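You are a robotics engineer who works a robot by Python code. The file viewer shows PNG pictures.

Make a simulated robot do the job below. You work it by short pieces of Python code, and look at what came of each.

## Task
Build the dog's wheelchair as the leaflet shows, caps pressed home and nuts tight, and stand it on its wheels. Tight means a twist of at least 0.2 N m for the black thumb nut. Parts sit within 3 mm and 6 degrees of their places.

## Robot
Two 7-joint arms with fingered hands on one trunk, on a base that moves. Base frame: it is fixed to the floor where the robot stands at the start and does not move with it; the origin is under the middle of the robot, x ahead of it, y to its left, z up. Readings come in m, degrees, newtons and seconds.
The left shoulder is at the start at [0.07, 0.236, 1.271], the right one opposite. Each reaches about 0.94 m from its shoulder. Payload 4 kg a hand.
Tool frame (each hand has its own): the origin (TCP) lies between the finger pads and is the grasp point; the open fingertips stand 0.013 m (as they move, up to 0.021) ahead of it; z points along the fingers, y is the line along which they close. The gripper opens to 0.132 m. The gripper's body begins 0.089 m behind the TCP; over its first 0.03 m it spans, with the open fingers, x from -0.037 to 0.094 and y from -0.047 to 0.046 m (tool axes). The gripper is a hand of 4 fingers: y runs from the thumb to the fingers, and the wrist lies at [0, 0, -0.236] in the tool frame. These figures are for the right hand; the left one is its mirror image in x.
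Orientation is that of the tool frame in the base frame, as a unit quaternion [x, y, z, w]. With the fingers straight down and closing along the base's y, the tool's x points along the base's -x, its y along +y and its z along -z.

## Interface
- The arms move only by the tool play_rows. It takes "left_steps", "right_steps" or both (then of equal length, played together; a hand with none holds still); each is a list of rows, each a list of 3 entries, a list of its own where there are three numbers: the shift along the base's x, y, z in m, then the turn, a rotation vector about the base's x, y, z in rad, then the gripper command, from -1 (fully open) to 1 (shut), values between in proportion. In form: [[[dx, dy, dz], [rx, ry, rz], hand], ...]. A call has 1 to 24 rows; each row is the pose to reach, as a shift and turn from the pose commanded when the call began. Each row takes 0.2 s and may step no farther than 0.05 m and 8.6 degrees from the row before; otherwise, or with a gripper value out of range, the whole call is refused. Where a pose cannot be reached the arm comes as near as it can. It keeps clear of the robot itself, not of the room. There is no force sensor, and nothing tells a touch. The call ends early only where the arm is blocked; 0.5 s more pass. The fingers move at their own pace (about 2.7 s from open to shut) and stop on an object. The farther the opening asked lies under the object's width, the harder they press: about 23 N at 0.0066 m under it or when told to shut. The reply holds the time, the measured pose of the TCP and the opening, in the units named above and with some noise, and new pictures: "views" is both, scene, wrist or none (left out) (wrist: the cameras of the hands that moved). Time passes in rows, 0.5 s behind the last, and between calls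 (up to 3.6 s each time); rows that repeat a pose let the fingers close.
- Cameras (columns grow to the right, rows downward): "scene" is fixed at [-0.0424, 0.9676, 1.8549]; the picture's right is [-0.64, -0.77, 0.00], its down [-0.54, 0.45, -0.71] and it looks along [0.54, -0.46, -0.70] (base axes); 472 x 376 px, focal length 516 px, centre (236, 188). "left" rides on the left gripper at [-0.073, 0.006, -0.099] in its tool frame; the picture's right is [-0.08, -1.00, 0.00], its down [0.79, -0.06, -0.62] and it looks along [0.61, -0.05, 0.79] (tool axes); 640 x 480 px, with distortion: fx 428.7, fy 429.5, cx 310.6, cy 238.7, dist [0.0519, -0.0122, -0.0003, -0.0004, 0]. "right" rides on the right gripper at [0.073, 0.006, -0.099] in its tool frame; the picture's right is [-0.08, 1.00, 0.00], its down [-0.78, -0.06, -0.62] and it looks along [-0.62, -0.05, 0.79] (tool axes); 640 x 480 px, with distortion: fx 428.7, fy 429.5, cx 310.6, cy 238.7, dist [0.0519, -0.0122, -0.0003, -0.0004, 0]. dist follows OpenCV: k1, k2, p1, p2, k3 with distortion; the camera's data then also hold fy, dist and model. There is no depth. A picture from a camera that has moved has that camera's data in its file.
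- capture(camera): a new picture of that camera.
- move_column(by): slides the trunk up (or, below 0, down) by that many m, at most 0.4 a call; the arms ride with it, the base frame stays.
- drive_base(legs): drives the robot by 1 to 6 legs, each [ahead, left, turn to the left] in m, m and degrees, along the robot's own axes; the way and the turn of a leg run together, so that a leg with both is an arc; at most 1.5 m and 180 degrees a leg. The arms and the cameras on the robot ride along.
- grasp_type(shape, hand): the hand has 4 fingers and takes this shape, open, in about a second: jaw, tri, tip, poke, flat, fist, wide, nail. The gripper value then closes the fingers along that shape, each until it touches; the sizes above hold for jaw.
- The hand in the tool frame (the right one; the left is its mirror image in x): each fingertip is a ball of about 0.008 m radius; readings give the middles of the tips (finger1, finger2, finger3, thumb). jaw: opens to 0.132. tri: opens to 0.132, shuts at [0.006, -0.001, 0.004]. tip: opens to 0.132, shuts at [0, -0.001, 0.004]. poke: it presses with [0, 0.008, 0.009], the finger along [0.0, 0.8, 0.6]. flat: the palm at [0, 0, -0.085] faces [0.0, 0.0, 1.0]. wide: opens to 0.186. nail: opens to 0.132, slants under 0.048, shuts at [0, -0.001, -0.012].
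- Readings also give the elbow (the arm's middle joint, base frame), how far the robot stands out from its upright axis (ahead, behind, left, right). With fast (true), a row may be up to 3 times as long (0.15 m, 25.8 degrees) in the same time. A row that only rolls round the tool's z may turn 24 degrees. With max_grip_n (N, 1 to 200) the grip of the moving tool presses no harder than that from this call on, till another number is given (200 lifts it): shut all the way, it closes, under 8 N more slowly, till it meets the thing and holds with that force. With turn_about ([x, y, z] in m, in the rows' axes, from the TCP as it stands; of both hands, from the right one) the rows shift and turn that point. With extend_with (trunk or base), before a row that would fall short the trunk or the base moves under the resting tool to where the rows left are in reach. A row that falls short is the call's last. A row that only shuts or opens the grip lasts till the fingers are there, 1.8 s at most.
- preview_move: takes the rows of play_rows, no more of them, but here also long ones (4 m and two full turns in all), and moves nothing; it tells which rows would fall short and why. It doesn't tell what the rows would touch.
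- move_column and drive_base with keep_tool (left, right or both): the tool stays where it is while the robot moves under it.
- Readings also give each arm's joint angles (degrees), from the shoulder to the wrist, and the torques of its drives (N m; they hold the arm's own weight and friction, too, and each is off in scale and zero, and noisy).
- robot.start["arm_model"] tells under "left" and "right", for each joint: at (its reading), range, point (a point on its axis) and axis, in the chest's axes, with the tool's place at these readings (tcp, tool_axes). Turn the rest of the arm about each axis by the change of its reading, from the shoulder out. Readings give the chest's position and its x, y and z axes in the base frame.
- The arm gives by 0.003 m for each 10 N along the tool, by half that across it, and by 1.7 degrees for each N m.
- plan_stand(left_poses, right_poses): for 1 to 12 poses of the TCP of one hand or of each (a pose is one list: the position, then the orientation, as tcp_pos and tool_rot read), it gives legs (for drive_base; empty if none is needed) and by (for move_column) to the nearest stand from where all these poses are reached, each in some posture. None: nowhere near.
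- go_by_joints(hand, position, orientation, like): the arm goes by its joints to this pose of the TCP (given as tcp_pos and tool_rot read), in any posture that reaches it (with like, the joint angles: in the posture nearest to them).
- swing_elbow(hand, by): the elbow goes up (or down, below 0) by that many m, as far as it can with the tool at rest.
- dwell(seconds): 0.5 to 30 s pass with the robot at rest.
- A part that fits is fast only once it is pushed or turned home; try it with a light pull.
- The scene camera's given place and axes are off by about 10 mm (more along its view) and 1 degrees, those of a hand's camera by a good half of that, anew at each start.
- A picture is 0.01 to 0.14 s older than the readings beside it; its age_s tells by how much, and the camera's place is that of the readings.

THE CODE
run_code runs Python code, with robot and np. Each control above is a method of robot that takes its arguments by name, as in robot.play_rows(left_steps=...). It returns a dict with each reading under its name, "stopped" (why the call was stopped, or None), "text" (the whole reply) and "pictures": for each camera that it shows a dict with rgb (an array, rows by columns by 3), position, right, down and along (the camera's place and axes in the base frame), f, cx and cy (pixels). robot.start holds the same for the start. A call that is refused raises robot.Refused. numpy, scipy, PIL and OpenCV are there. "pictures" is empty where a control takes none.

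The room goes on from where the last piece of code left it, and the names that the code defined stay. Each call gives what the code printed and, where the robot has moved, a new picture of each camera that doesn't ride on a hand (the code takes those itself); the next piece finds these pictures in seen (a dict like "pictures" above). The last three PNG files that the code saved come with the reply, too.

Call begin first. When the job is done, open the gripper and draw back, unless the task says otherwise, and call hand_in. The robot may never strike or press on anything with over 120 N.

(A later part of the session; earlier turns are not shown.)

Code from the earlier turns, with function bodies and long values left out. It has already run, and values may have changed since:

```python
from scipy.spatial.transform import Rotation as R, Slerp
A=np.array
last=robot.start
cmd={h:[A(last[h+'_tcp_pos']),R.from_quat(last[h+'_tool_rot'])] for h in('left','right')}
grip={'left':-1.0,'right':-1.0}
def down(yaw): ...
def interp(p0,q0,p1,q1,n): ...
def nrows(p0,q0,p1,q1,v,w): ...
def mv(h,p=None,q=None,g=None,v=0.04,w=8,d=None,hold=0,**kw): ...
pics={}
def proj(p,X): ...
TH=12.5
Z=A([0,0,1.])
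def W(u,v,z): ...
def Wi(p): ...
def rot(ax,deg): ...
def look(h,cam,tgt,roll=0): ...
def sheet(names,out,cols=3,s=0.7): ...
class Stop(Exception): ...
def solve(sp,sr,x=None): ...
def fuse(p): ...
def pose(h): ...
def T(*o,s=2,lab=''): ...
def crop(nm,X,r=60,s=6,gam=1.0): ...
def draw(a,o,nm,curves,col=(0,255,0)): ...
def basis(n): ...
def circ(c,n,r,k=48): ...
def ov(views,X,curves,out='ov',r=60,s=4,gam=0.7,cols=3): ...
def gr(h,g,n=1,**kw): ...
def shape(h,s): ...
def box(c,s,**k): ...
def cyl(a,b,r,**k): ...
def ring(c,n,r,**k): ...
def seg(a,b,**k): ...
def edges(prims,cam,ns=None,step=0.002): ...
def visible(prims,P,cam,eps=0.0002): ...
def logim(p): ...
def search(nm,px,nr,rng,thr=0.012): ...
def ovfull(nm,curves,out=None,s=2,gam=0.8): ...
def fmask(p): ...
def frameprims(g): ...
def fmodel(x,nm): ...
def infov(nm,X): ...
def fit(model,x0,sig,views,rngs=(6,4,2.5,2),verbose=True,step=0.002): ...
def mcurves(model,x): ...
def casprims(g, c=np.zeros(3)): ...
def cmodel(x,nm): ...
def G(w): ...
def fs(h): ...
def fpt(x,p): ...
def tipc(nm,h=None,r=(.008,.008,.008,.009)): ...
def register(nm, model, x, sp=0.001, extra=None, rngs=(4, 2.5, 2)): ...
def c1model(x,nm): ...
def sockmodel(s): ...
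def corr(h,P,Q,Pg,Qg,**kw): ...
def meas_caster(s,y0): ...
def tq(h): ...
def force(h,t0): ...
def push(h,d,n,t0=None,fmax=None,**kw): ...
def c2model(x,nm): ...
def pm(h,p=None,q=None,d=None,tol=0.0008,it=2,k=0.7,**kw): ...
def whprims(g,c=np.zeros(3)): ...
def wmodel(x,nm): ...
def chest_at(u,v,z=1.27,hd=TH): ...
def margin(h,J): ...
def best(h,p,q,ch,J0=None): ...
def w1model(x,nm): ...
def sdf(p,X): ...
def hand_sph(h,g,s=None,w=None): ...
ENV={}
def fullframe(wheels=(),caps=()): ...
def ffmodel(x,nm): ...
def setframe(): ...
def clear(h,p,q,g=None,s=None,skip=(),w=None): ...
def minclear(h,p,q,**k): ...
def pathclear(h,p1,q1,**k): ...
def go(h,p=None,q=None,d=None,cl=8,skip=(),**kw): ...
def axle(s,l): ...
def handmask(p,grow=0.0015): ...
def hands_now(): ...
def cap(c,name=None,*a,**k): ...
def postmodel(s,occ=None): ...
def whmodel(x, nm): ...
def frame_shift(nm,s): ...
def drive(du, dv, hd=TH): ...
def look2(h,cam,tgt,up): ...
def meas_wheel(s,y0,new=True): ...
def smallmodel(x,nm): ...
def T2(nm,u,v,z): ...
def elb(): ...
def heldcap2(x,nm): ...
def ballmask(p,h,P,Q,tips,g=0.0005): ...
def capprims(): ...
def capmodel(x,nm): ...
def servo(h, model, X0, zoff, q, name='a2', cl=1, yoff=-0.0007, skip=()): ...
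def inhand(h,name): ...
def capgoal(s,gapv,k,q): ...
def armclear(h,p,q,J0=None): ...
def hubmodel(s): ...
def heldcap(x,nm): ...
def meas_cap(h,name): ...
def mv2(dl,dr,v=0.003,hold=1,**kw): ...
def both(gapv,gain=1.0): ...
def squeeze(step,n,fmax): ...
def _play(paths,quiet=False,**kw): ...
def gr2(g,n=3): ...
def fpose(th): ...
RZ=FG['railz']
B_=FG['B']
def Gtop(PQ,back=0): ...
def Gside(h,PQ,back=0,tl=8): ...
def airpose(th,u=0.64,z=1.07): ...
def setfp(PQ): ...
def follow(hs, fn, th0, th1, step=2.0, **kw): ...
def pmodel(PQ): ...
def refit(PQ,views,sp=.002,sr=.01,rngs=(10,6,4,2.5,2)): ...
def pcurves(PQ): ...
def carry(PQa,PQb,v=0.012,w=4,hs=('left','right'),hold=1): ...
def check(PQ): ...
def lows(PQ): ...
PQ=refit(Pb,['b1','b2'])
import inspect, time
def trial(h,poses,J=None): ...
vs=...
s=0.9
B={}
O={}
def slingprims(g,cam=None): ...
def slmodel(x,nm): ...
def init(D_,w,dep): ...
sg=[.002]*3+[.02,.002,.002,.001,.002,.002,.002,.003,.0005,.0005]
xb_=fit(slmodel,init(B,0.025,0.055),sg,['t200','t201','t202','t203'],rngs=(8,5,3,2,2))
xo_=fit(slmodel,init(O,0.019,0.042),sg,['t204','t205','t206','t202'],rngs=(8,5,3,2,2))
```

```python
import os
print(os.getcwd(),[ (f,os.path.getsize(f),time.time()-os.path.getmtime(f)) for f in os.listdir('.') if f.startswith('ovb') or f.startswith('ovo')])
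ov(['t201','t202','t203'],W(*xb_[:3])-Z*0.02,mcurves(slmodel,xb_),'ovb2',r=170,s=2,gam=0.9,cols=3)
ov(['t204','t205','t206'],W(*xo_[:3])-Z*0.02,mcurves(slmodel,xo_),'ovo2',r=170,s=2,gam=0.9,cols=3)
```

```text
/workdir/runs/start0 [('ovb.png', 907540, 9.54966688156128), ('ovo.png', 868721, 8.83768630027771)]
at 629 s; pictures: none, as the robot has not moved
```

View /workdir/runs/start0/ovb2.png

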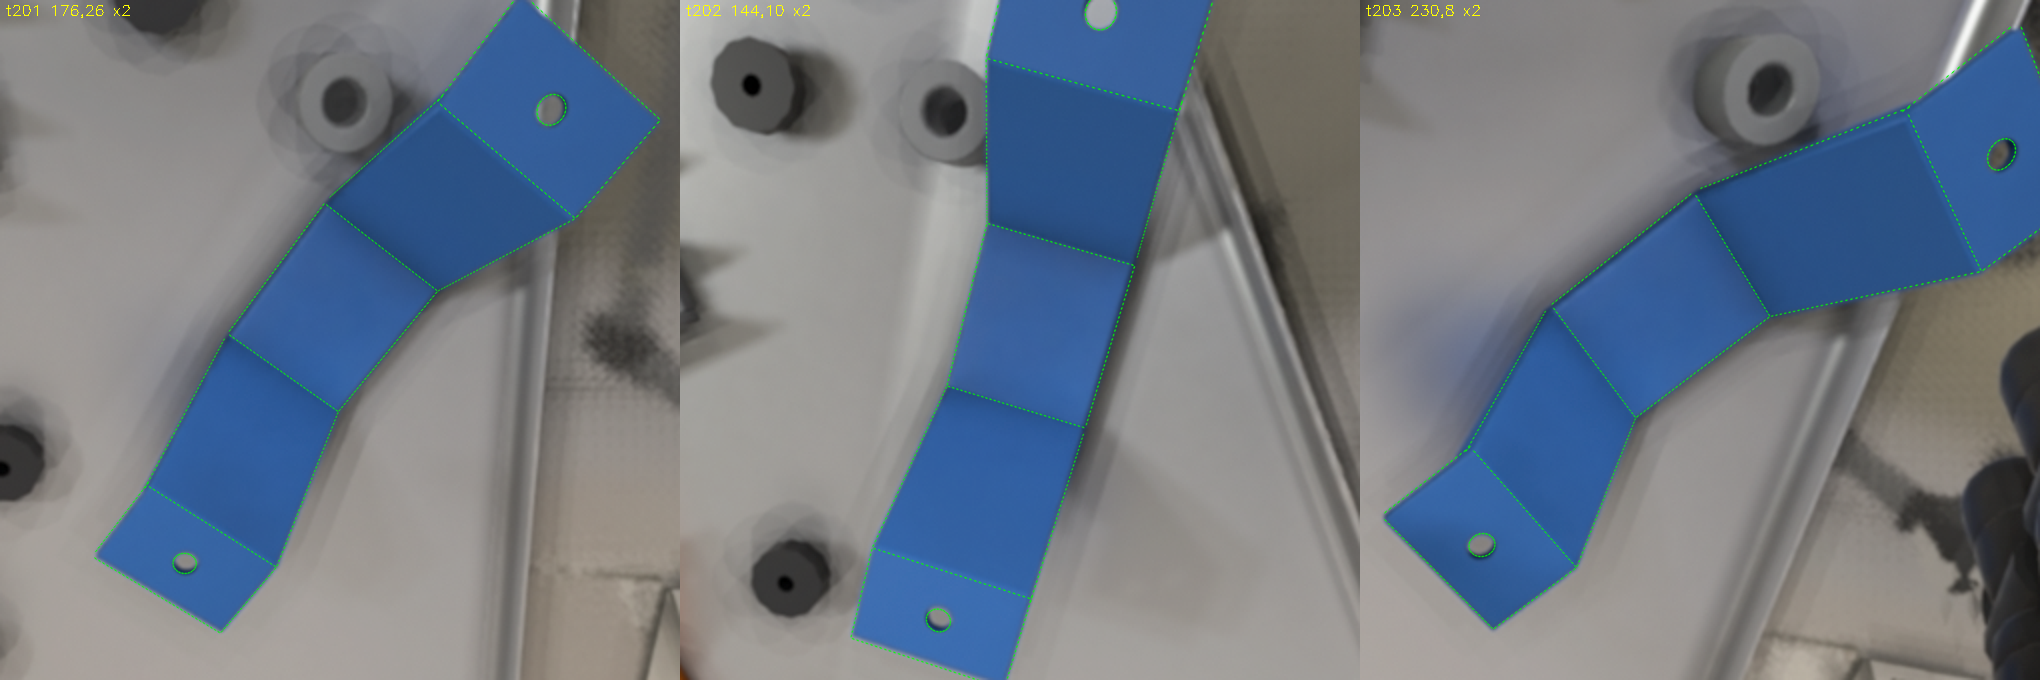

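View /workdir/runs/start0/ovo2.png

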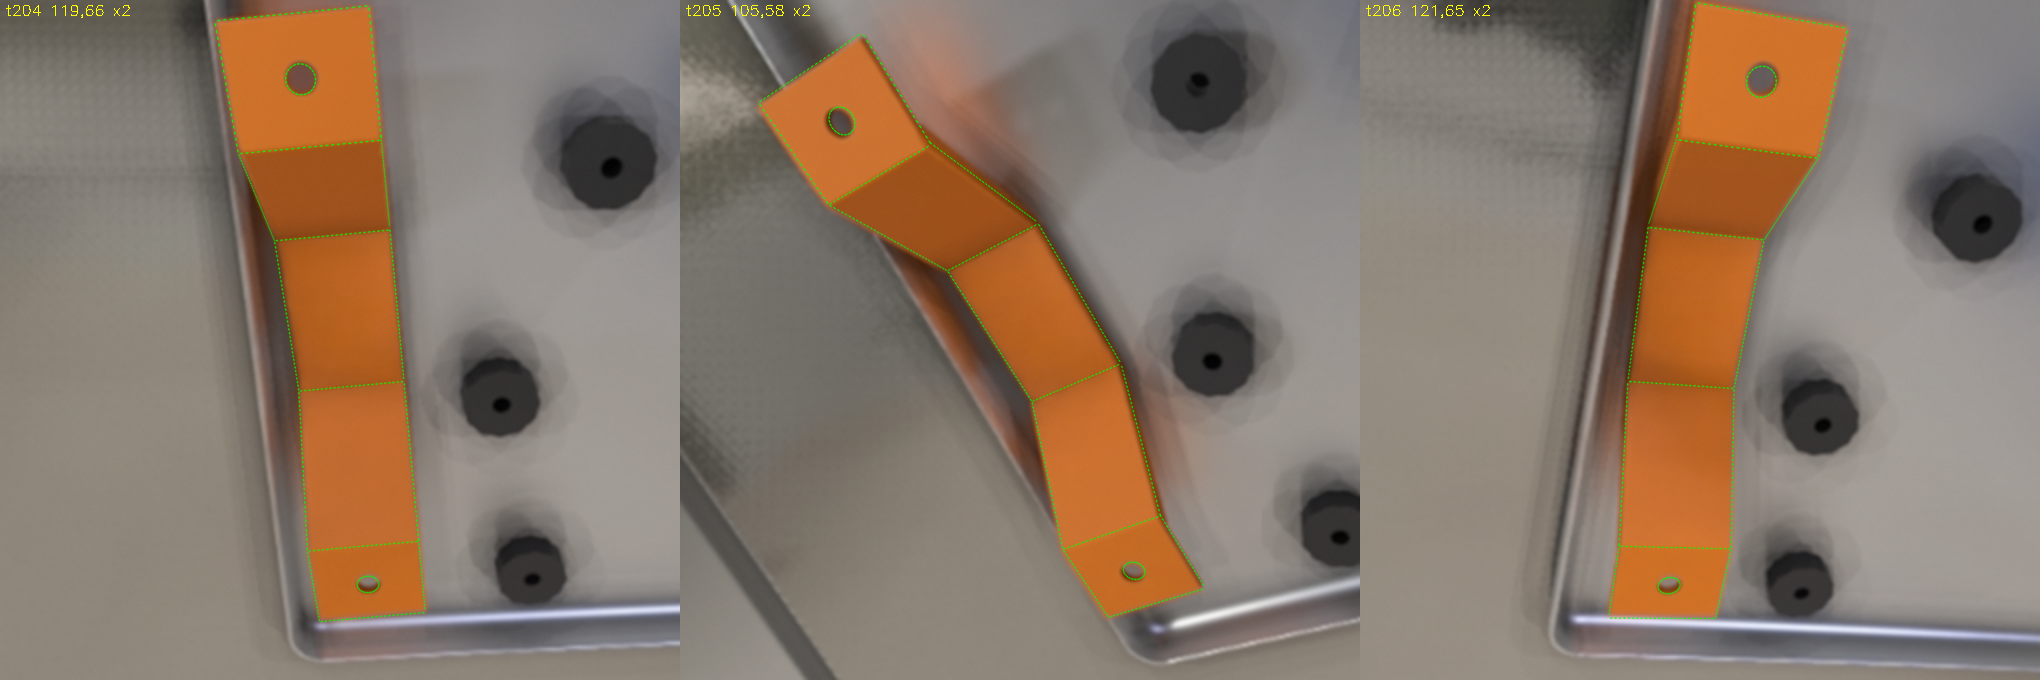

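```python
GB=A([0.025,0.100,0.0688,0.0279,0.0543,0.0037,0.003]);GO=A([0.019,0.100,0.0682,0.0283,0.0395,0.0037,0.003])
xo_[6:]=GO
xo_=fit(slmodel,xo_,[.002]*3+[.02,.002,.002]+[0,0,.001,.001,.001,0,0],['t204','t205','t206','t202'],rngs=(3,2,2));print(xo_);GO=xo_[6:].copy()
def slingenv(g):
    w,xo,xi,xb,D,rh,t=g;pr=[box([0,0,-D-t/2],[2*xb,2*w,t])]
    for s in(-1,1):
        pr.append(box([s*(xo+xi)/2,0,-t/2],[xo-xi,2*w,t]))
        for k in np.linspace(0,1,14): pr.append(cyl([s*(xb+(xi-xb)*k+.001),-w,-D*(1-k)-.001],[s*(xb+(xi-xb)*k+.001),w,-D*(1-k)-.001],0.002))
    return pr
def spose(x): return slmodel(x,None)[1:]
ENV['blue']=(slingenv(GB),*spose(xb_));ENV['orange']=(slingenv(GO),*spose(xo_))
def spinch(g,PQs,x):
    w,xo,xi,xb,D,rh,t=g;s=np.sign(x);ax=abs(x);n=A([-D,0,xi-xb]);n/=np.linalg.norm(n)
    c=A([ax,0,-D+D*(ax-xb)/(xi-xb)])-n*t/2;c[0]*=s
    q=PQs[1]*R.from_matrix(np.c_[[s,0,0],[0,-s,0],[0,0,-1]])
    return PQs[0]+PQs[1].apply(c)-q.apply([0,-0.0007,0.0045]),q
pB,qB=spinch(GB,spose(xb_),0.040);print(Wi(pB),qB.apply([0,1,0]))
print({k:round(v*1000,1) for k,v in clear('right',pB,qB,g=G(0.064)).items()})
for x in(-.042,-.046,-.05,-.055,.042):
    p,q=spinch(GO,spose(xo_),x);print(x,Wi(p),{k:round(v*1000,1) for k,v in clear('right',p,q,g=G(0.046)).items() if v<0.02})
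print(ENV['tray'])
trial('right',[(W(0.74,0.0,1.02),down(150+TH)),(pB+Z*0.12,qB),(pB,qB)])
```

```text
[('t204', 371, 0.43), ('t205', 350, 0.67), ('t206', 369, 0.62), ('t202', 145, 1.17)]
[ 0.8526 -0.1054  0.8499  0.1225  0.0005 -0.0028  0.019   0.1     0.068   0.0286  0.0386  0.0037  0.003 ]
[0.7726 0.0693 0.8295] [-0.3759 -0.9267 -0.0003]
{'table': np.float64(15.0), 'wall': np.float64(204.9), 'leaflet': np.float64(135.8), 'tray': np.float64(9.0), 'blue': np.float64(6.3), 'orange': np.float64(97.7), 'frame': np.float64(145.8), 'racks': np.float64(56.4), 'stands': np.float64(52.0), 'nut0': np.float64(66.7), 'nut1': np.float64(34.7), 'nut2': np.float64(114.0), 'nut3': np.float64(150.7)}
-0.042 [ 0.8098 -0.11    0.8277] {'table': np.float64(13.2), 'tray': np.float64(-4.8), 'orange': np.float64(3.3)}
-0.046 [ 0.8059 -0.1105  0.8317] {'table': np.float64(17.1), 'tray': np.float64(-2.7), 'orange': np.float64(3.3)}
-0.05 [ 0.8019 -0.111   0.8356] {'tray': np.float64(0.7), 'orange': np.float64(3.3)}
-0.055 [ 0.7969 -0.1116  0.8404] {'tray': np.float64(5.2), 'orange': np.float64(3.3)}
0.042 [ 0.8955 -0.1009  0.828 ] {'table': np.float64(13.4), 'tray': np.float64(-8.0), 'orange': np.float64(3.3), 'nut2': np.float64(0.6)}
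([{'t': 'box', 'c': array([ 0.2  ,  0.   , -0.001]), 'h': array([0.21  , 0.155 , 0.0065])}, {'t': 'box', 'c': array([-0.008,  0.   ,  0.008]), 'h': array([0.006, 0.155, 0.013])}, {'t': 'box', 'c': array([0.408, 0.   , 0.008]), 'h': array([0.006, 0.155, 0.013])}, {'t': 'box', 'c': array([0.2  , 0.15 , 0.008]), 'h': array([0.21 , 0.006, 0.013])}, {'t': 'box', 'c': array([ 0.2  , -0.15 ,  0.008]), 'h': array([0.21 , 0.006, 0.013])}], array([0.5756, 0.1297, 0.802 ]), Rotation.from_matrix(array([[ 0.9573, -0.289 ,  0.    ],
                            [ 0.289 ,  0.9573,  0.    ],
                            [ 0.    ,  0.    ,  1.    ]])))
right [ 0.74 -0.    1.02] e 0.000 [ 126.   41. -132.  105.  -67.   21.   -1.] orange 110.8
right [0.7726 0.0693 0.9495] e 0.000 [ 120.   25. -140.   98.  -50.   22.  -77.] blue 85.8
right [0.7726 0.0693 0.8295] e 0.000 [ 105.   22. -143.   90.  -43.   14.  -78.] tray 9.0
at 629 s; pictures: none, as the robot has not moved
```

```python
go('right',W(0.74,0.0,1.02),down(150+TH),cl=30)
go('right',pB+Z*0.12,qB,cl=30)
gr('right',G(0.066))
pm('right',pB+Z*0.06,qB,cl=15)
cap('right','b200',sv=False)
sgp=[.002,.002,.0005,.02,.001,.001]+[0]*7
xb2=fit(slmodel,np.r_[xb_[:6],GB],sgp,['b200']);print(xb2[:6],xb_[:6])
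ovfull('b200',mcurves(slmodel,xb2),s=1.5)
```

```text
right at [0.7737 0.07   0.8899] err [1.2 0.7 0.4] [ 0.02 -0.07 -0.2 ] J [104.6, 30.1, -127.0, 93.4, -59.6, 10.7, -83.1]
[('b200', 387, 0.4)]
[ 0.7388  0.0934  0.8642 -0.6036  0.      0.001 ] [ 0.7391  0.0932  0.8642 -0.6035  0.0003  0.0007]
at 638 s; pictures: scene, o_b200.png
```

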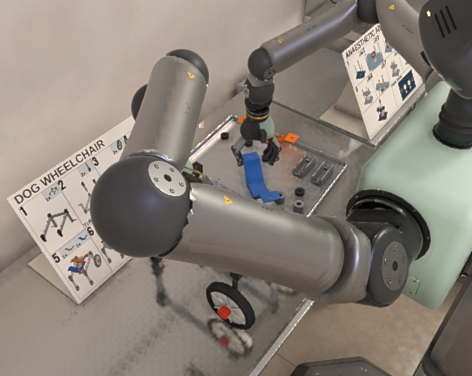

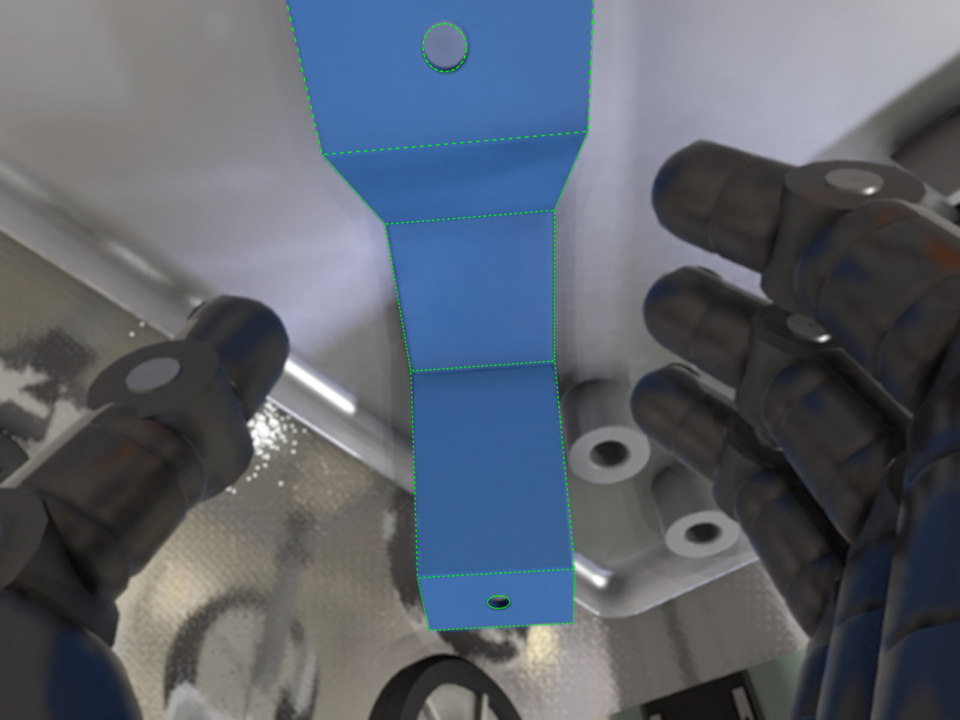

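```python
pB,qB=spinch(GB,spose(xb2),0.040)
pm('right',pB,qB,cl=3,v=0.012,tol=0.0006)
print([ (spose(xb2)[1].inv().apply(A(t)-spose(xb2)[0])*1000).round(1) for t in last['right_fingertips']])
cap('right','b201',sv=False);ovfull('b201',mcurves(slmodel,xb2),s=1.5)
print(gr('right',G(0.054)))
print([ (spose(xb2)[1].inv().apply(A(t)-spose(xb2)[0])*1000).round(1) for t in last['right_fingertips']])
```

```text
right at [0.7711 0.0693 0.8287] err [-1.2 -0.1 -0.8] [ 0.08 -0.01  0.37] J [97.8, 29.0, -127.4, 89.4, -56.4, 7.0, -85.4]
[array([-548.1, -450.4, -859.3]), array([-569.8, -458. , -859.6]), array([-591. , -468.2, -860. ]), array([-538.5, -535.7, -861.1])]
0.0549
[array([-546.6, -455.1, -860. ]), array([-567.8, -464.2, -859.8]), array([-589.1, -472.5, -860.3]), array([-540.7, -531. , -862.1])]
at 642 s; pictures: scene, o_b201.png
```

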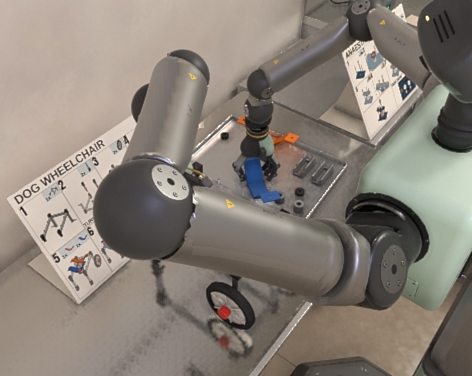

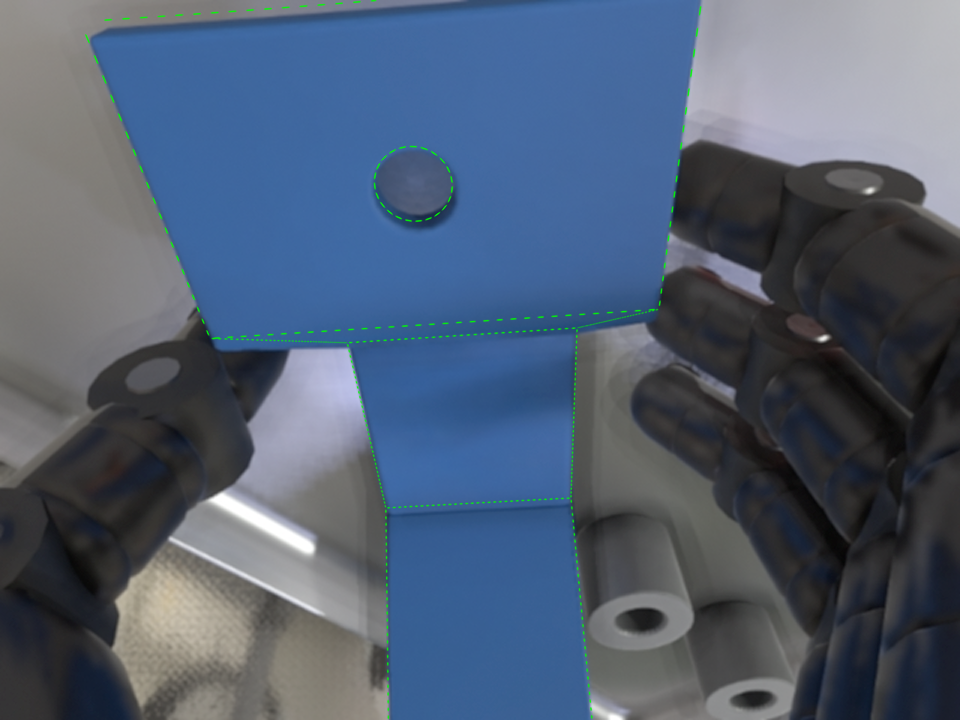

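```python
print(gr('right',G(0.0435),n=2));print(A(last['right_fingertips'])*1000)
def heldmodel(g,S):
    # S = sling pose in the tool frame; params: shift (tool axes), turn about TCP (tool axes)
    def m(x,nm):
        P,Q=pics[nm]['pose'] if pics[nm]['cam']=='right' else pics[nm]['rp']
        d=R.from_rotvec(x[3:6]);Ps=P+Q.apply(x[:3]+d.apply(S[0]));Qs=Q*d*S[1]
        return slingprims(g,Qs.inv().apply(pics[nm]['position']-Ps)),Ps,Qs
    return m
def hfit(g,S,views,rngs=(10,6,4,2.5,2),sp=.002,sr=.03):
    y=fit(heldmodel(g,S),np.zeros(6),[sp]*3+[sr]*3,views,rngs=rngs);d=R.from_rotvec(y[3:]);print('held change',(y[:3]*1000).round(1),np.degrees(y[3:]).round(2),'sd',(fit.sd*1000).round(1))
    return (y[:3]+d.apply(S[0]),d*S[1])
cap('right','b202',sv=False);P,Q=pics['b202']['pose'];Ps,Qs=spose(xb2);SB=(Q.inv().apply(Ps-P),Q.inv()*Qs)
SB=hfit(GB,SB,['b202'])
mv('right',d=Z*0.012,v=0.004,hold=1)
cap('right','b203',sv=False);SB=hfit(GB,SB,['b203'])
ovfull('b203',mcurves(heldmodel(GB,SB),np.zeros(6)),s=1.5);print(last['right_gripper_width'])
```

```text
0.0426
[[ 22.3  27.7   4.8]
 [  0.   32.4   5.9]
 [-22.3  28.4   5.2]
 [  0.  -31.8   3.1]]
[('b202', 183, 0.3)]
held change [-1.5  2.3  0.1] [-0.42 -0.74  0.38] sd [0.1 0.1 0.2 3.  1.7 1.3]
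[('b203', 112, 0.57)]
held change [-1.8 -0.4  4.6] [0.25 2.82 0.21] sd [ 0.5  0.8  0.6 12.7  6.1  8.4]
0.0431
at 647 s; pictures: scene, o_b203.png
```

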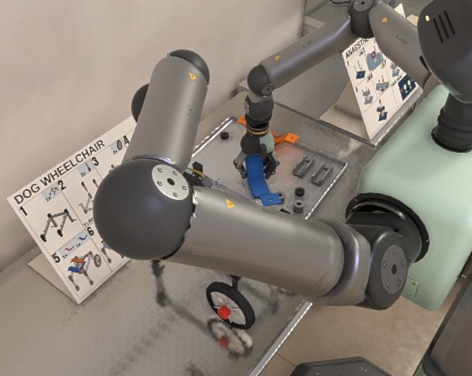

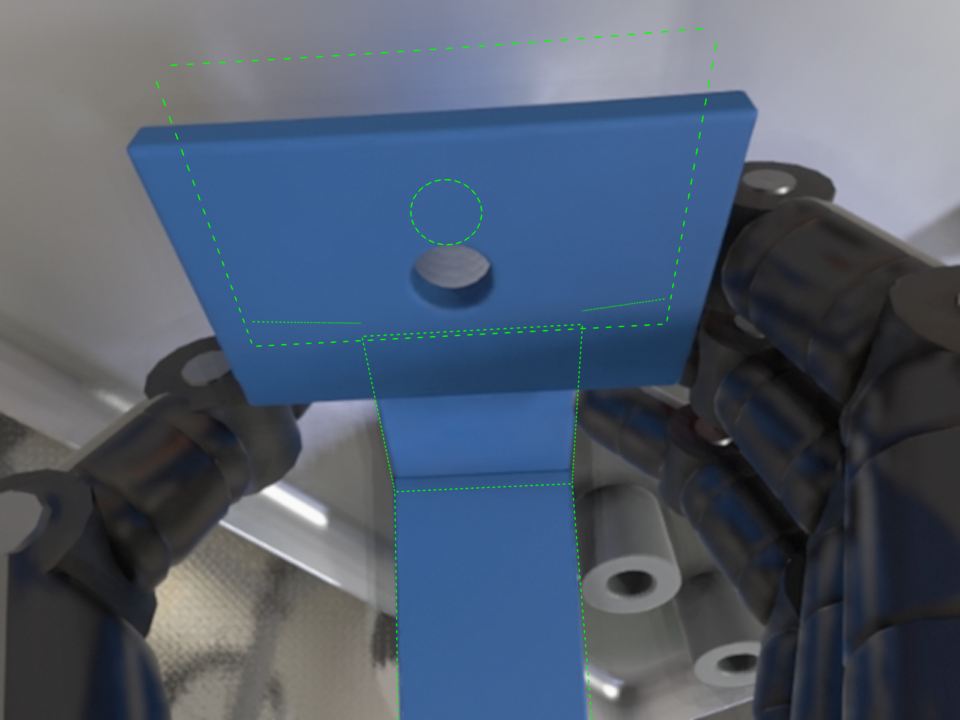

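```python
mv('right',d=-Z*0.012,v=0.003,hold=1)
gr('right',G(0.068))
mv('right',d=Z*0.07,v=0.02,hold=1)
cap('right','b204',sv=False)
xb2=fit(slmodel,xb2,[.003,.003,.0005,.03,.001,.001]+[0]*7,['b204'],rngs=(14,8,5,3,2));print(xb2[:6])
ovfull('b204',mcurves(slmodel,xb2),s=1.5)
ENV['blue']=(slingenv(GB),*spose(xb2))
mv('right',d=Z*0.03,v=0.02)
shape('right','tri');print(A(last['right_fingertips'])*1000)
for w in(0.066,0.05,0.04):
    print(gr('right',G(w)));print((A(last['right_fingertips'])*1000).round(1))
```

```text
[('b204', 382, 0.44)]
[ 0.7372  0.0918  0.8646 -0.6204 -0.0001  0.0014]
[[ 23.2  73.    5.4]
 [  0.3  73.1   4.7]
 [-22.6  95.8  -6.9]
 [  0.2 -71.9   5.5]]
0.065
[[ 23.   41.1   5.1]
 [  0.1  39.7   5.2]
 [-23.  101.8 -11.5]
 [  0.  -41.5   3.2]]
0.0499
[[ 23.   32.3   5.1]
 [  0.1  33.4   5.3]
 [-23.  100.7 -10.7]
 [  0.1 -35.3   3.8]]
0.0389
[[ 22.7  27.8   5.8]
 [  0.   28.5   5.8]
 [-22.9 103.3 -13. ]
 [ -0.1 -29.8   4.1]]
at 658 s; pictures: scene, o_b204.png
```

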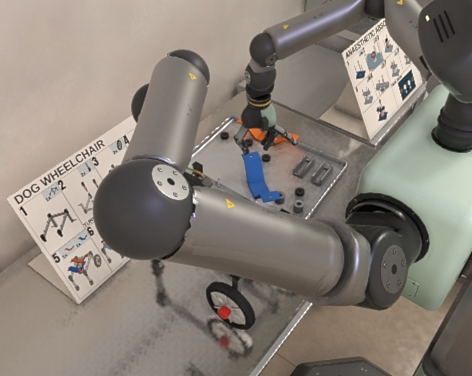

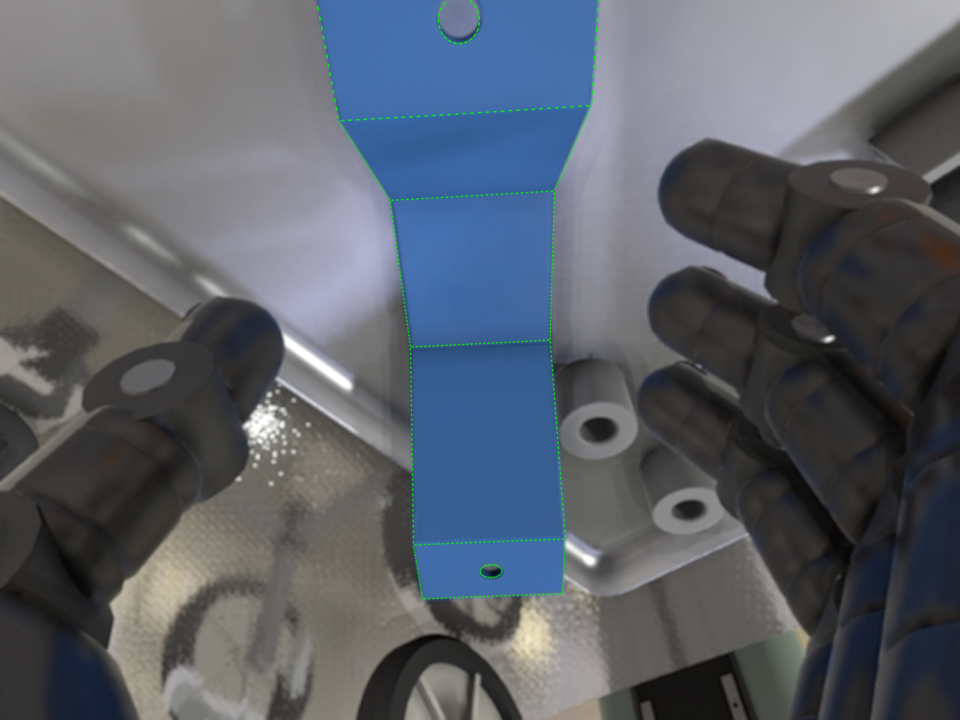

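```python
def sflange(PQs,s,x=0.0715):
    q=PQs[1]*R.from_matrix(np.c_[[s,0,0],[0,-s,0],[0,0,-1]])
    return PQs[0]+PQs[1].apply([s*x,0,-0.0015])-q.apply([0,0.0,0.0046]),q
gr('right',G(0.066))
pB,qB=sflange(spose(xb2),1)
print({k:round(v*1000,1) for k,v in clear('right',pB,qB).items() if v<0.04})
pm('right',pB+Z*0.03,qB,cl=10,it=1)
pm('right',pB,qB,cl=3,v=0.01,tol=0.0006)
cap('right','b205',sv=False)
xb3=fit(slmodel,xb2,[.002,.002,.0005,.01,.001,.001]+[0]*7,['b205'],rngs=(8,5,3,2));print(xb3[:6])
P,Q=pics['b205']['pose'];Ps,Qs=spose(xb3);SB=(Q.inv().apply(Ps-P),Q.inv()*Qs);print(SB[0]*1000)
ovfull('b205',mcurves(slmodel,xb3),s=1.5)
```

```text
{'blue': np.float64(8.0), 'racks': np.float64(38.4), 'nut1': np.float64(38.7)}
right at [0.7944 0.0503 0.8978] err [-1.   0.1  0.2] [-0.09  0.03 -0.09] J [105.2, 30.8, -126.3, 88.6, -61.9, 13.7, -87.2]
right at [0.7949 0.0506 0.867 ] err [-0.6  0.4 -0.6] [ 0.25 -0.18 -0.02] J [101.7, 30.1, -126.8, 86.9, -59.3, 11.5, -87.6]
[('b205', 338, 0.42)]
[ 0.7366  0.0911  0.864  -0.6202 -0.0003  0.0017]
[-70.9005   0.9808   2.9755]
at 664 s; pictures: scene, o_b205.png
```

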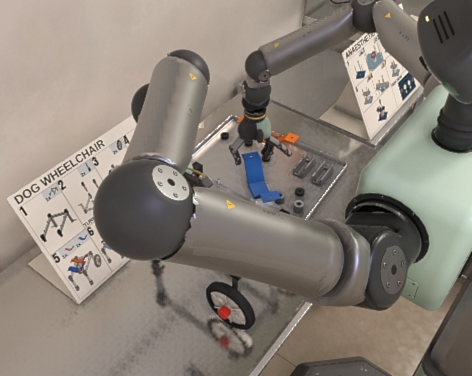

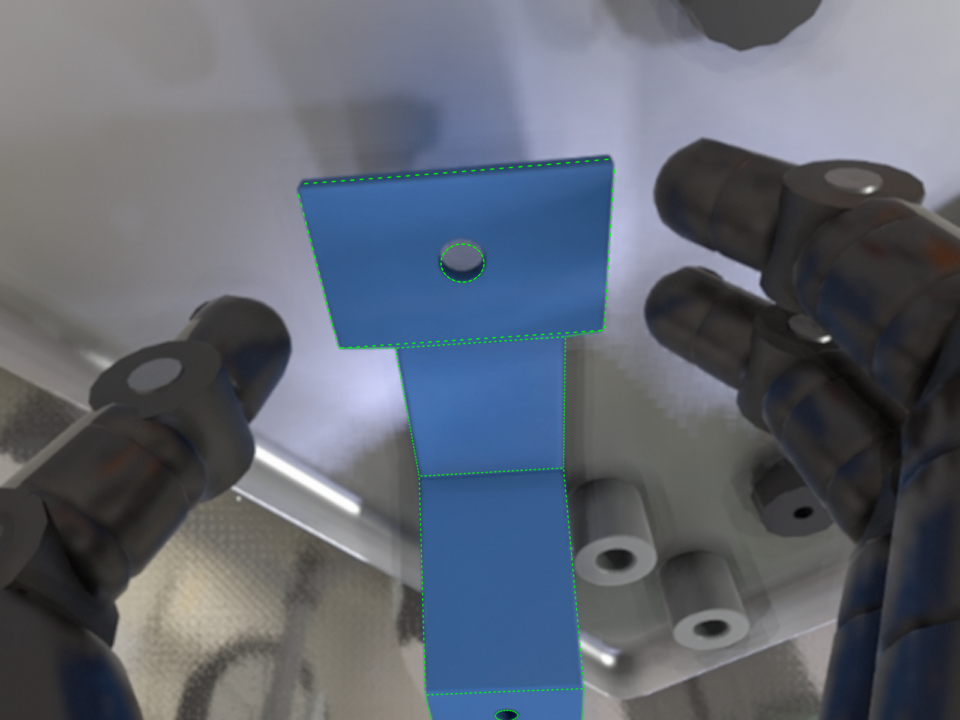

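```python
gr('right',G(0.054));print(gr('right',G(0.043),n=2));print(A(last['right_fingertips'])*1000)
cap('right','b206',sv=False);SB=hfit(GB,SB,['b206'],rngs=(14,10,6,4,2.5,2))
mv('right',d=Z*0.012,v=0.004,hold=1)
cap('right','b207',sv=False);SB=hfit(GB,SB,['b207'])
ovfull('b207',mcurves(heldmodel(GB,SB),np.zeros(6)),s=1.5);print(last['right_gripper_width'],SB[0]*1000,SB[1].as_euler('xyz',degrees=True))
```

```text
0.0457
[[ 23.6  29.6   5.3]
 [ -0.2  30.5   5.4]
 [-23.2  84.6   1.5]
 [ -0.7 -31.7   2.3]]
[('b206', 310, 0.39)]
held change [ 0.5 -1.  -0.1] [ 0.06 -0.35 -2.  ] sd [0.2 0.1 0.3 2.6 2.  1.1]
[('b207', 291, 0.44)]
held change [-0.6 -0.3 -0.2] [ 0.51  1.25 -0.04] sd [0.2 0.1 0.4 3.3 2.2 1.4]
0.0457 [-70.7884   2.202    3.7452] [-179.7685    0.8239   -2.0723]
at 668 s; pictures: scene, o_b207.png
```

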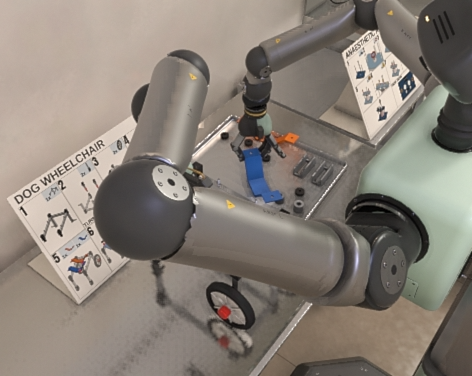

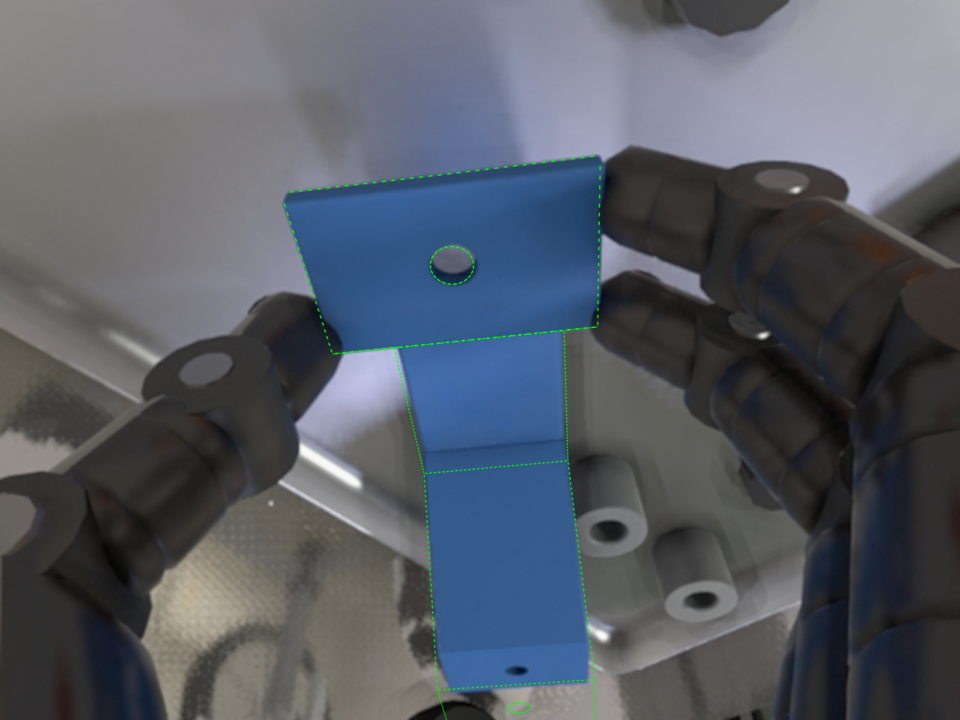

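```python
mv('right',d=-Z*0.012,v=0.003,hold=1)
print(gr('right',G(0.036),n=2));print(A(last['right_fingertips'])*1000)
cap('right','b208',sv=False);SB=hfit(GB,(Q.inv().apply(Ps-P),Q.inv()*Qs),['b208'],rngs=(20,14,10,6,4,2.5,2));print(SB[0]*1000,SB[1].as_euler('xyz',degrees=True))
ovfull('b208',mcurves(heldmodel(GB,SB),np.zeros(6)),s=1.5)
mv('right',d=Z*0.010,v=0.004,hold=1)
cap('right','b209',sv=False);SB=hfit(GB,SB,['b209'],rngs=(20,14,10,6,4,2.5,2))
ovfull('b209',mcurves(heldmodel(GB,SB),np.zeros(6)),s=1.5);print(last['right_gripper_width'],SB[0]*1000,SB[1].as_euler('xyz',degrees=True))
```

```text
0.0446
[[ 23.3  29.1   5.8]
 [ -0.4  30.4   4.4]
 [-22.4  88.7  -1.4]
 [ -0.7 -31.7   2.3]]
[('b208', 300, 0.34)]
held change [ 0.5 -1.2 -0.2] [ 0.46  0.03 -2.11] sd [0.2 0.1 0.4 2.7 2.1 1.2]
[-70.3071   2.3915   2.8633] [-179.8526   -0.0527   -2.1388]
[('b209', 264, 0.42)]
held change [-0.4  0.3 -0.2] [ 0.43  0.75 -0.83] sd [0.2 0.2 0.5 3.3 2.6 1.5]
0.044 [-70.6603   3.668    3.6343] [-179.4548    0.7123   -2.9674]
at 671 s; pictures: scene, o_b208.png, o_b209.png
```

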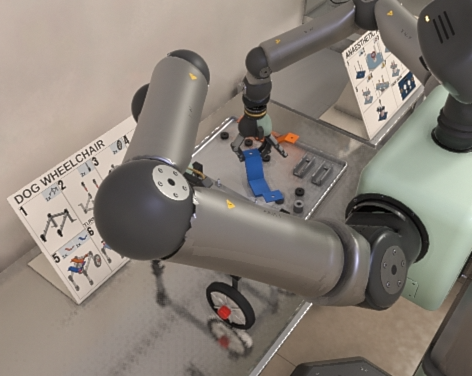

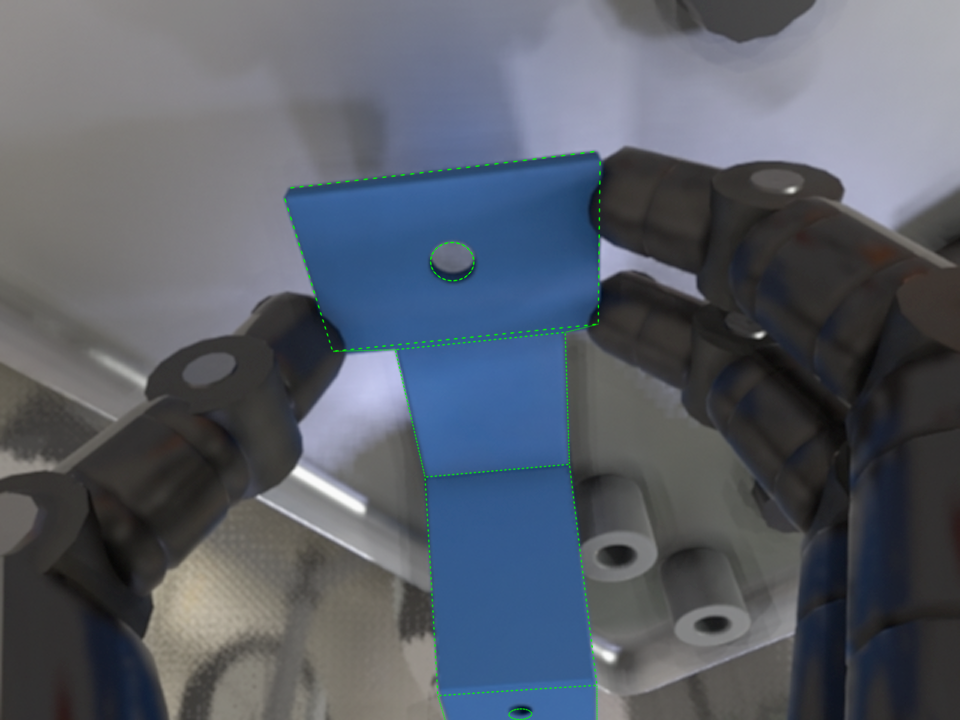

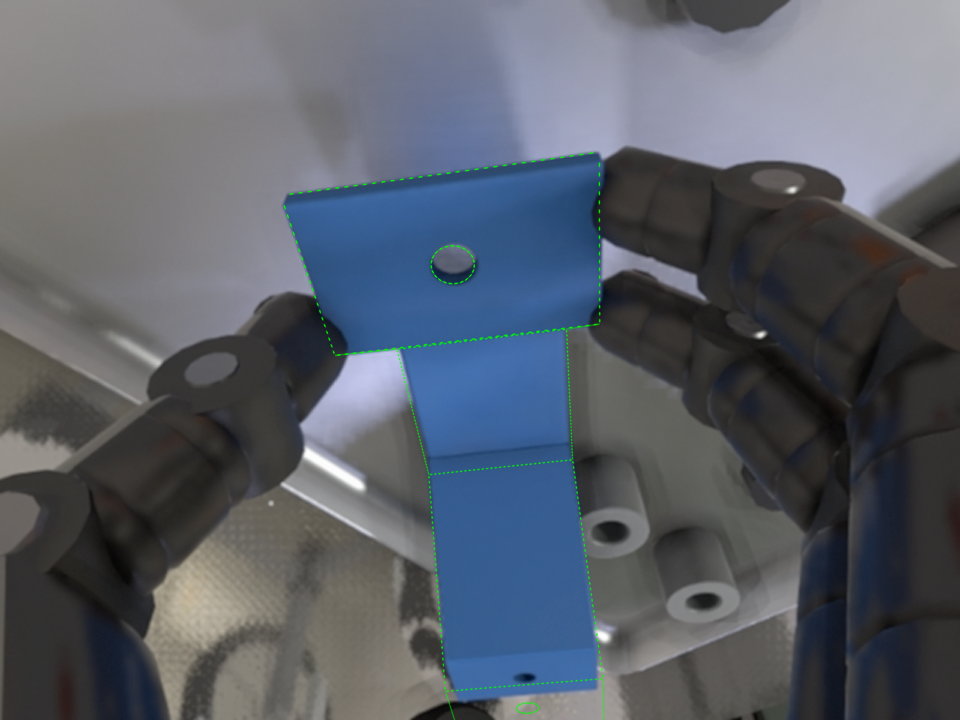

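```python
def tilt(S,deg):
    d=R.from_rotvec([0,np.radians(deg),0]);c=A([0,0,0.0045]);return (c+d.apply(S[0]-c),d*S[1])
def hbest(g,S,nm,angs=(0,2,4,6,8,11,14)):
    out=[]
    for a in angs:
        S1=tilt(S,a);y=fit(heldmodel(g,S1),np.zeros(6),[.001]*3+[.02]*3,[nm],rngs=(8,5,3,2),verbose=False,step=0.003);d=R.from_rotvec(y[3:]);S2=(y[:3]+d.apply(S1[0]),d*S1[1])
        pr,P,Q=heldmodel(g,S2)(np.zeros(6),nm);E,Tn,_=edges(pr,np.zeros(3),None,0.002);X=P+Q.apply(E);v=infov(nm,X);px=proj(nm,X[v]);t=proj(nm,X[v]+1e-4*Q.apply(Tn[v]))-px;t/=np.linalg.norm(t,axis=1)[:,None]+1e-12
        dd,ok,w=search(nm,px,np.c_[-t[:,1],t[:,0]],2);out.append(((w*ok*(np.abs(dd)<1)).sum(),S2))
    sc,S2=max(out,key=lambda t:t[0]);print(nm,'score',round(sc),S2[0]*1000,S2[1].as_euler('xyz',degrees=True));return S2
SB=hbest(GB,SB,'b209')
print(A(last['right_fingertips'])*1000)
mv('right',d=Z*0.010,v=0.004,hold=1)
cap('right','b210',sv=False);SB=hbest(GB,SB,'b210');print(A(last['right_fingertips'])*1000)
ovfull('b210',mcurves(heldmodel(GB,SB),np.zeros(6)),s=1.5)
```

```text
b209 score 226 [-70.0351   3.6324   8.2421] [-179.3672    4.1264   -2.7913]
[[ 23.3  29.1   5.8]
 [ -0.4  30.4   4.4]
 [-22.4  88.7  -1.4]
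 [  0.4 -30.3   2.7]]
b210 score 219 [-70.0475   3.5809   8.3247] [-179.4424    4.1548   -2.783 ]
[[ 23.3  29.1   5.8]
 [ -0.4  30.4   4.4]
 [-22.4  88.7  -1.4]
 [  0.4 -30.3   2.7]]
at 672 s; pictures: scene, o_b210.png
```

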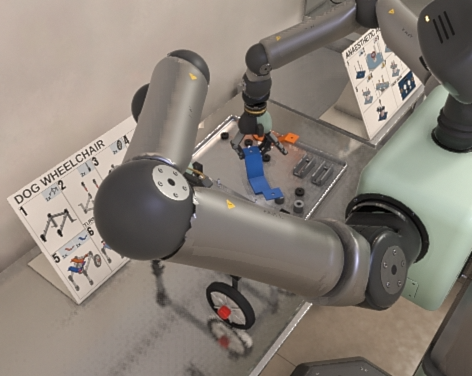

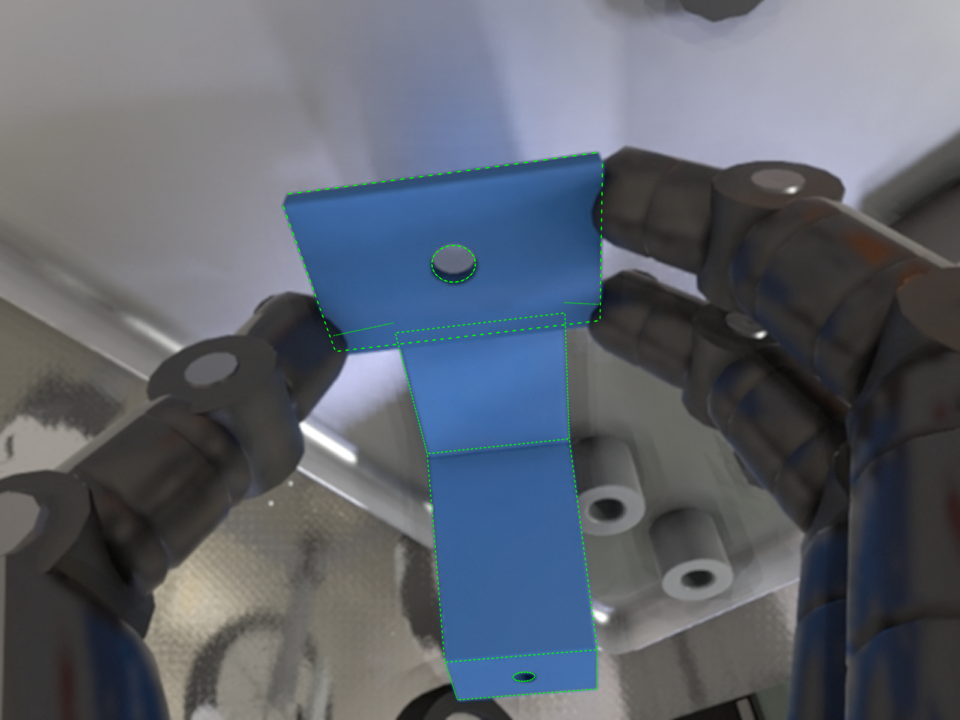

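```python
del ENV['blue']
def spts(g):
    E,_,_=edges(slingprims(g),np.zeros(3),None,0.004);return np.vstack([E,E-[0,0,0.003]])
def sclear(g,S,p,q,skip=()):
    X=p+q.apply(S[0]+S[1].apply(spts(g)));out={}
    for k,(pr,P,Q) in ENV.items():
        if k in skip:continue
        Xl=Q.inv().apply(X-P);out[k]=min(sdf(a,Xl).min() for a in pr)
    c,r=hand_sph('left',grip['left'],None,None);Xh=cmd['left'][0]+cmd['left'][1].apply(c)
    out['lefthand']=(np.linalg.norm(X[:,None]-Xh[None],axis=2)-r).min()
    n=min(out,key=out.get);return n,round(out[n]*1000,1)
def spath(g,S,p1,q1,skip=()):
    p0,q0=cmd['right'];return min([sclear(g,S,a,b,skip) for a,b in interp(p0,q0,p1,q1,nrows(p0,q0,p1,q1,0.01,4))],key=lambda t:t[1])
def sgo(g,S,p1,q1,cl=15,skip=(),**kw):
    n,c=spath(g,S,p1,q1,skip);print('sling clearance',n,c)
    if c<cl: raise Stop('sling near '+n)
    go('right',p1,q1,cl=cl,skip=skip,**kw)
p0,q0=cmd['right'];sgo(GB,SB,A([p0[0],p0[1],1.10]),q0,cl=5,v=0.02)
def stud(PQ,x,s,h=0.0): return PQ[0]+PQ[1].apply([x,s*B_,RZ-0.0075-h])
print([Wi(stud(PQ,x,s)) for x in(0.07,0.18) for s in(-1,1)])
tg=stud(PQ,0.07,1,0.01);p,q=look2('left',tg+0.22*A(W(-0.15,0.72,0.68)),tg,Z);print(Wi(p))
trial('left',[(p,q)])
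go('left',p,q,cl=25);gr('left',-1)
cap('left','f200',sv=False);ovfull('f200',pcurves(PQ),s=1.5)
```

```text
sling clearance stands 16.5
[array([0.7307, 0.2822, 0.9769]), array([0.7294, 0.4522, 0.9769]), array([0.6207, 0.2813, 0.9767]), array([0.6194, 0.4513, 0.9767])]
[0.7145 0.5242 1.0504]
left [0.7145 0.5242 1.0504] e 0.000 [ 135.   46. -136.  113.  -59.   26.  -19.] frame 70.6
at 680 s; pictures: scene, o_f200.png
```

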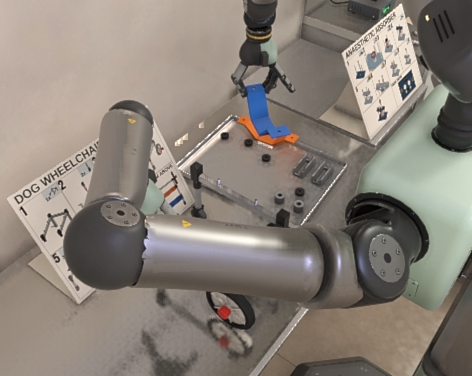

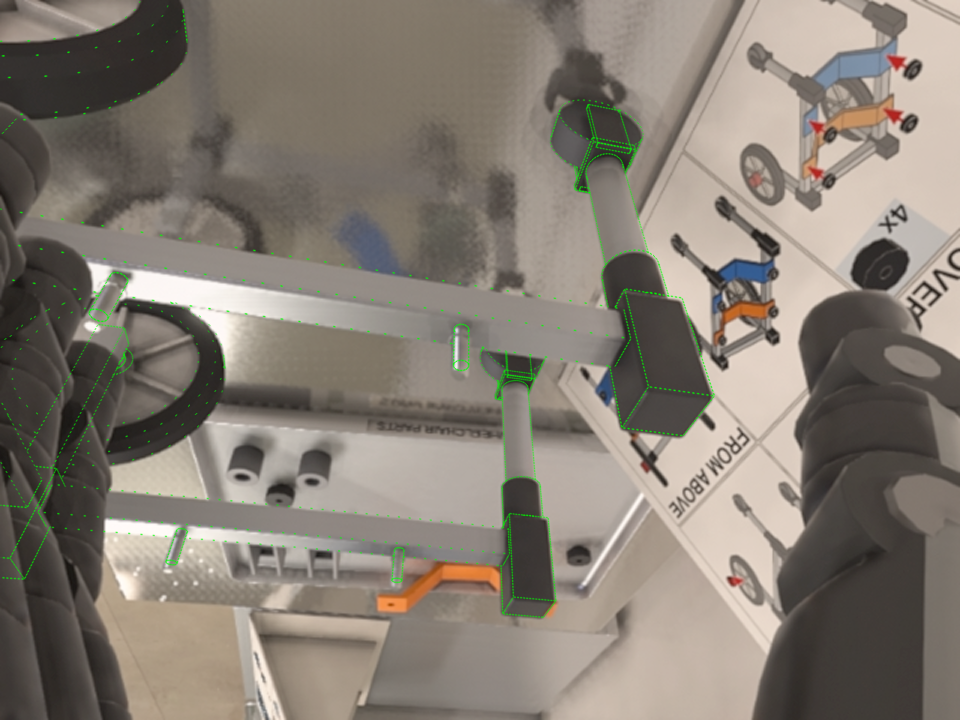

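```python
def starget(PQ,x,S,hn,hf):
    # tool pose with the near / far hole's underside hn / hf above the rail top
    a=stud(PQ,x,-1,hn+0.003);b=stud(PQ,x,1,hf+0.003);ex=(a-b)/np.linalg.norm(a-b);up=-PQ[1].apply(Z);ez=up-ex*(up@ex);ez/=np.linalg.norm(ez)
    Qs=R.from_matrix(np.c_[ex,np.cross(ez,ex),ez]);Ps=a-ex*0.085;q=Qs*S[1].inv();return Ps-q.apply(S[0]),q
pT,qT=starget(PQ,0.07,SB,0.038,0.032);print(Wi(pT))
trial('right',[(A([*W(0.75,0.15,0)[:2],1.10]),qT),(A([pT[0],pT[1],1.10]),qT),(pT,qT)])
sgo(GB,SB,W(0.75,0.15,1.10),qT,v=0.015,w=4)
sgo(GB,SB,A([pT[0],pT[1],1.10]),qT,v=0.015,w=4)
sgo(GB,SB,pT,qT,cl=8,v=0.01,hold=1)
def both(n):
    cap('right','r'+n,sv=False);cap('left','l'+n,sv=False);pics['l'+n]['rp']=pics['r'+n]['pose']
both('211');SB=hbest(GB,SB,'r211',angs=(0,2,4))
PQ1=refit(PQ,['r211','l211','f200'],rngs=(6,4,2.5,2))
def allc(g,S,PQ): return lambda nm: mcurves(heldmodel(g,S),np.zeros(6))(nm)+pcurves(PQ)(nm)
ovfull('r211',allc(GB,SB,PQ1),s=1.5);ovfull('l211',allc(GB,SB,PQ1),s=1.5)
```

```text
[0.7307 0.2967 1.0206]
right [0.75 0.15 1.1 ] e 0.000 [ 121.   26. -110.   97.  -80.   28.  -19.] frame 145.8
right [0.7307 0.2967 1.1   ] e 0.000 [ 119.    7. -104.   87.  -78.   30.   -7.] frame 89.4
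right [0.7307 0.2967 1.0206] e 0.000 [ 111.    7. -108.   90.  -73.   22.   -4.] frame 25.3
sling clearance frame 45.7
sling clearance frame 39.4
sling clearance frame 15.3
r211 score 242 [-70.1307   3.8727  11.0435] [-179.237     5.7904   -3.2549]
[('r211', 648, 0.74), ('l211', 828, 0.6), ('f200', 1014, 0.56)]
frame off by [-0.7 -0.3  0.8] [-0.04 -0.24  0.02]
at 688 s; pictures: scene, o_r211.png, o_l211.png
```

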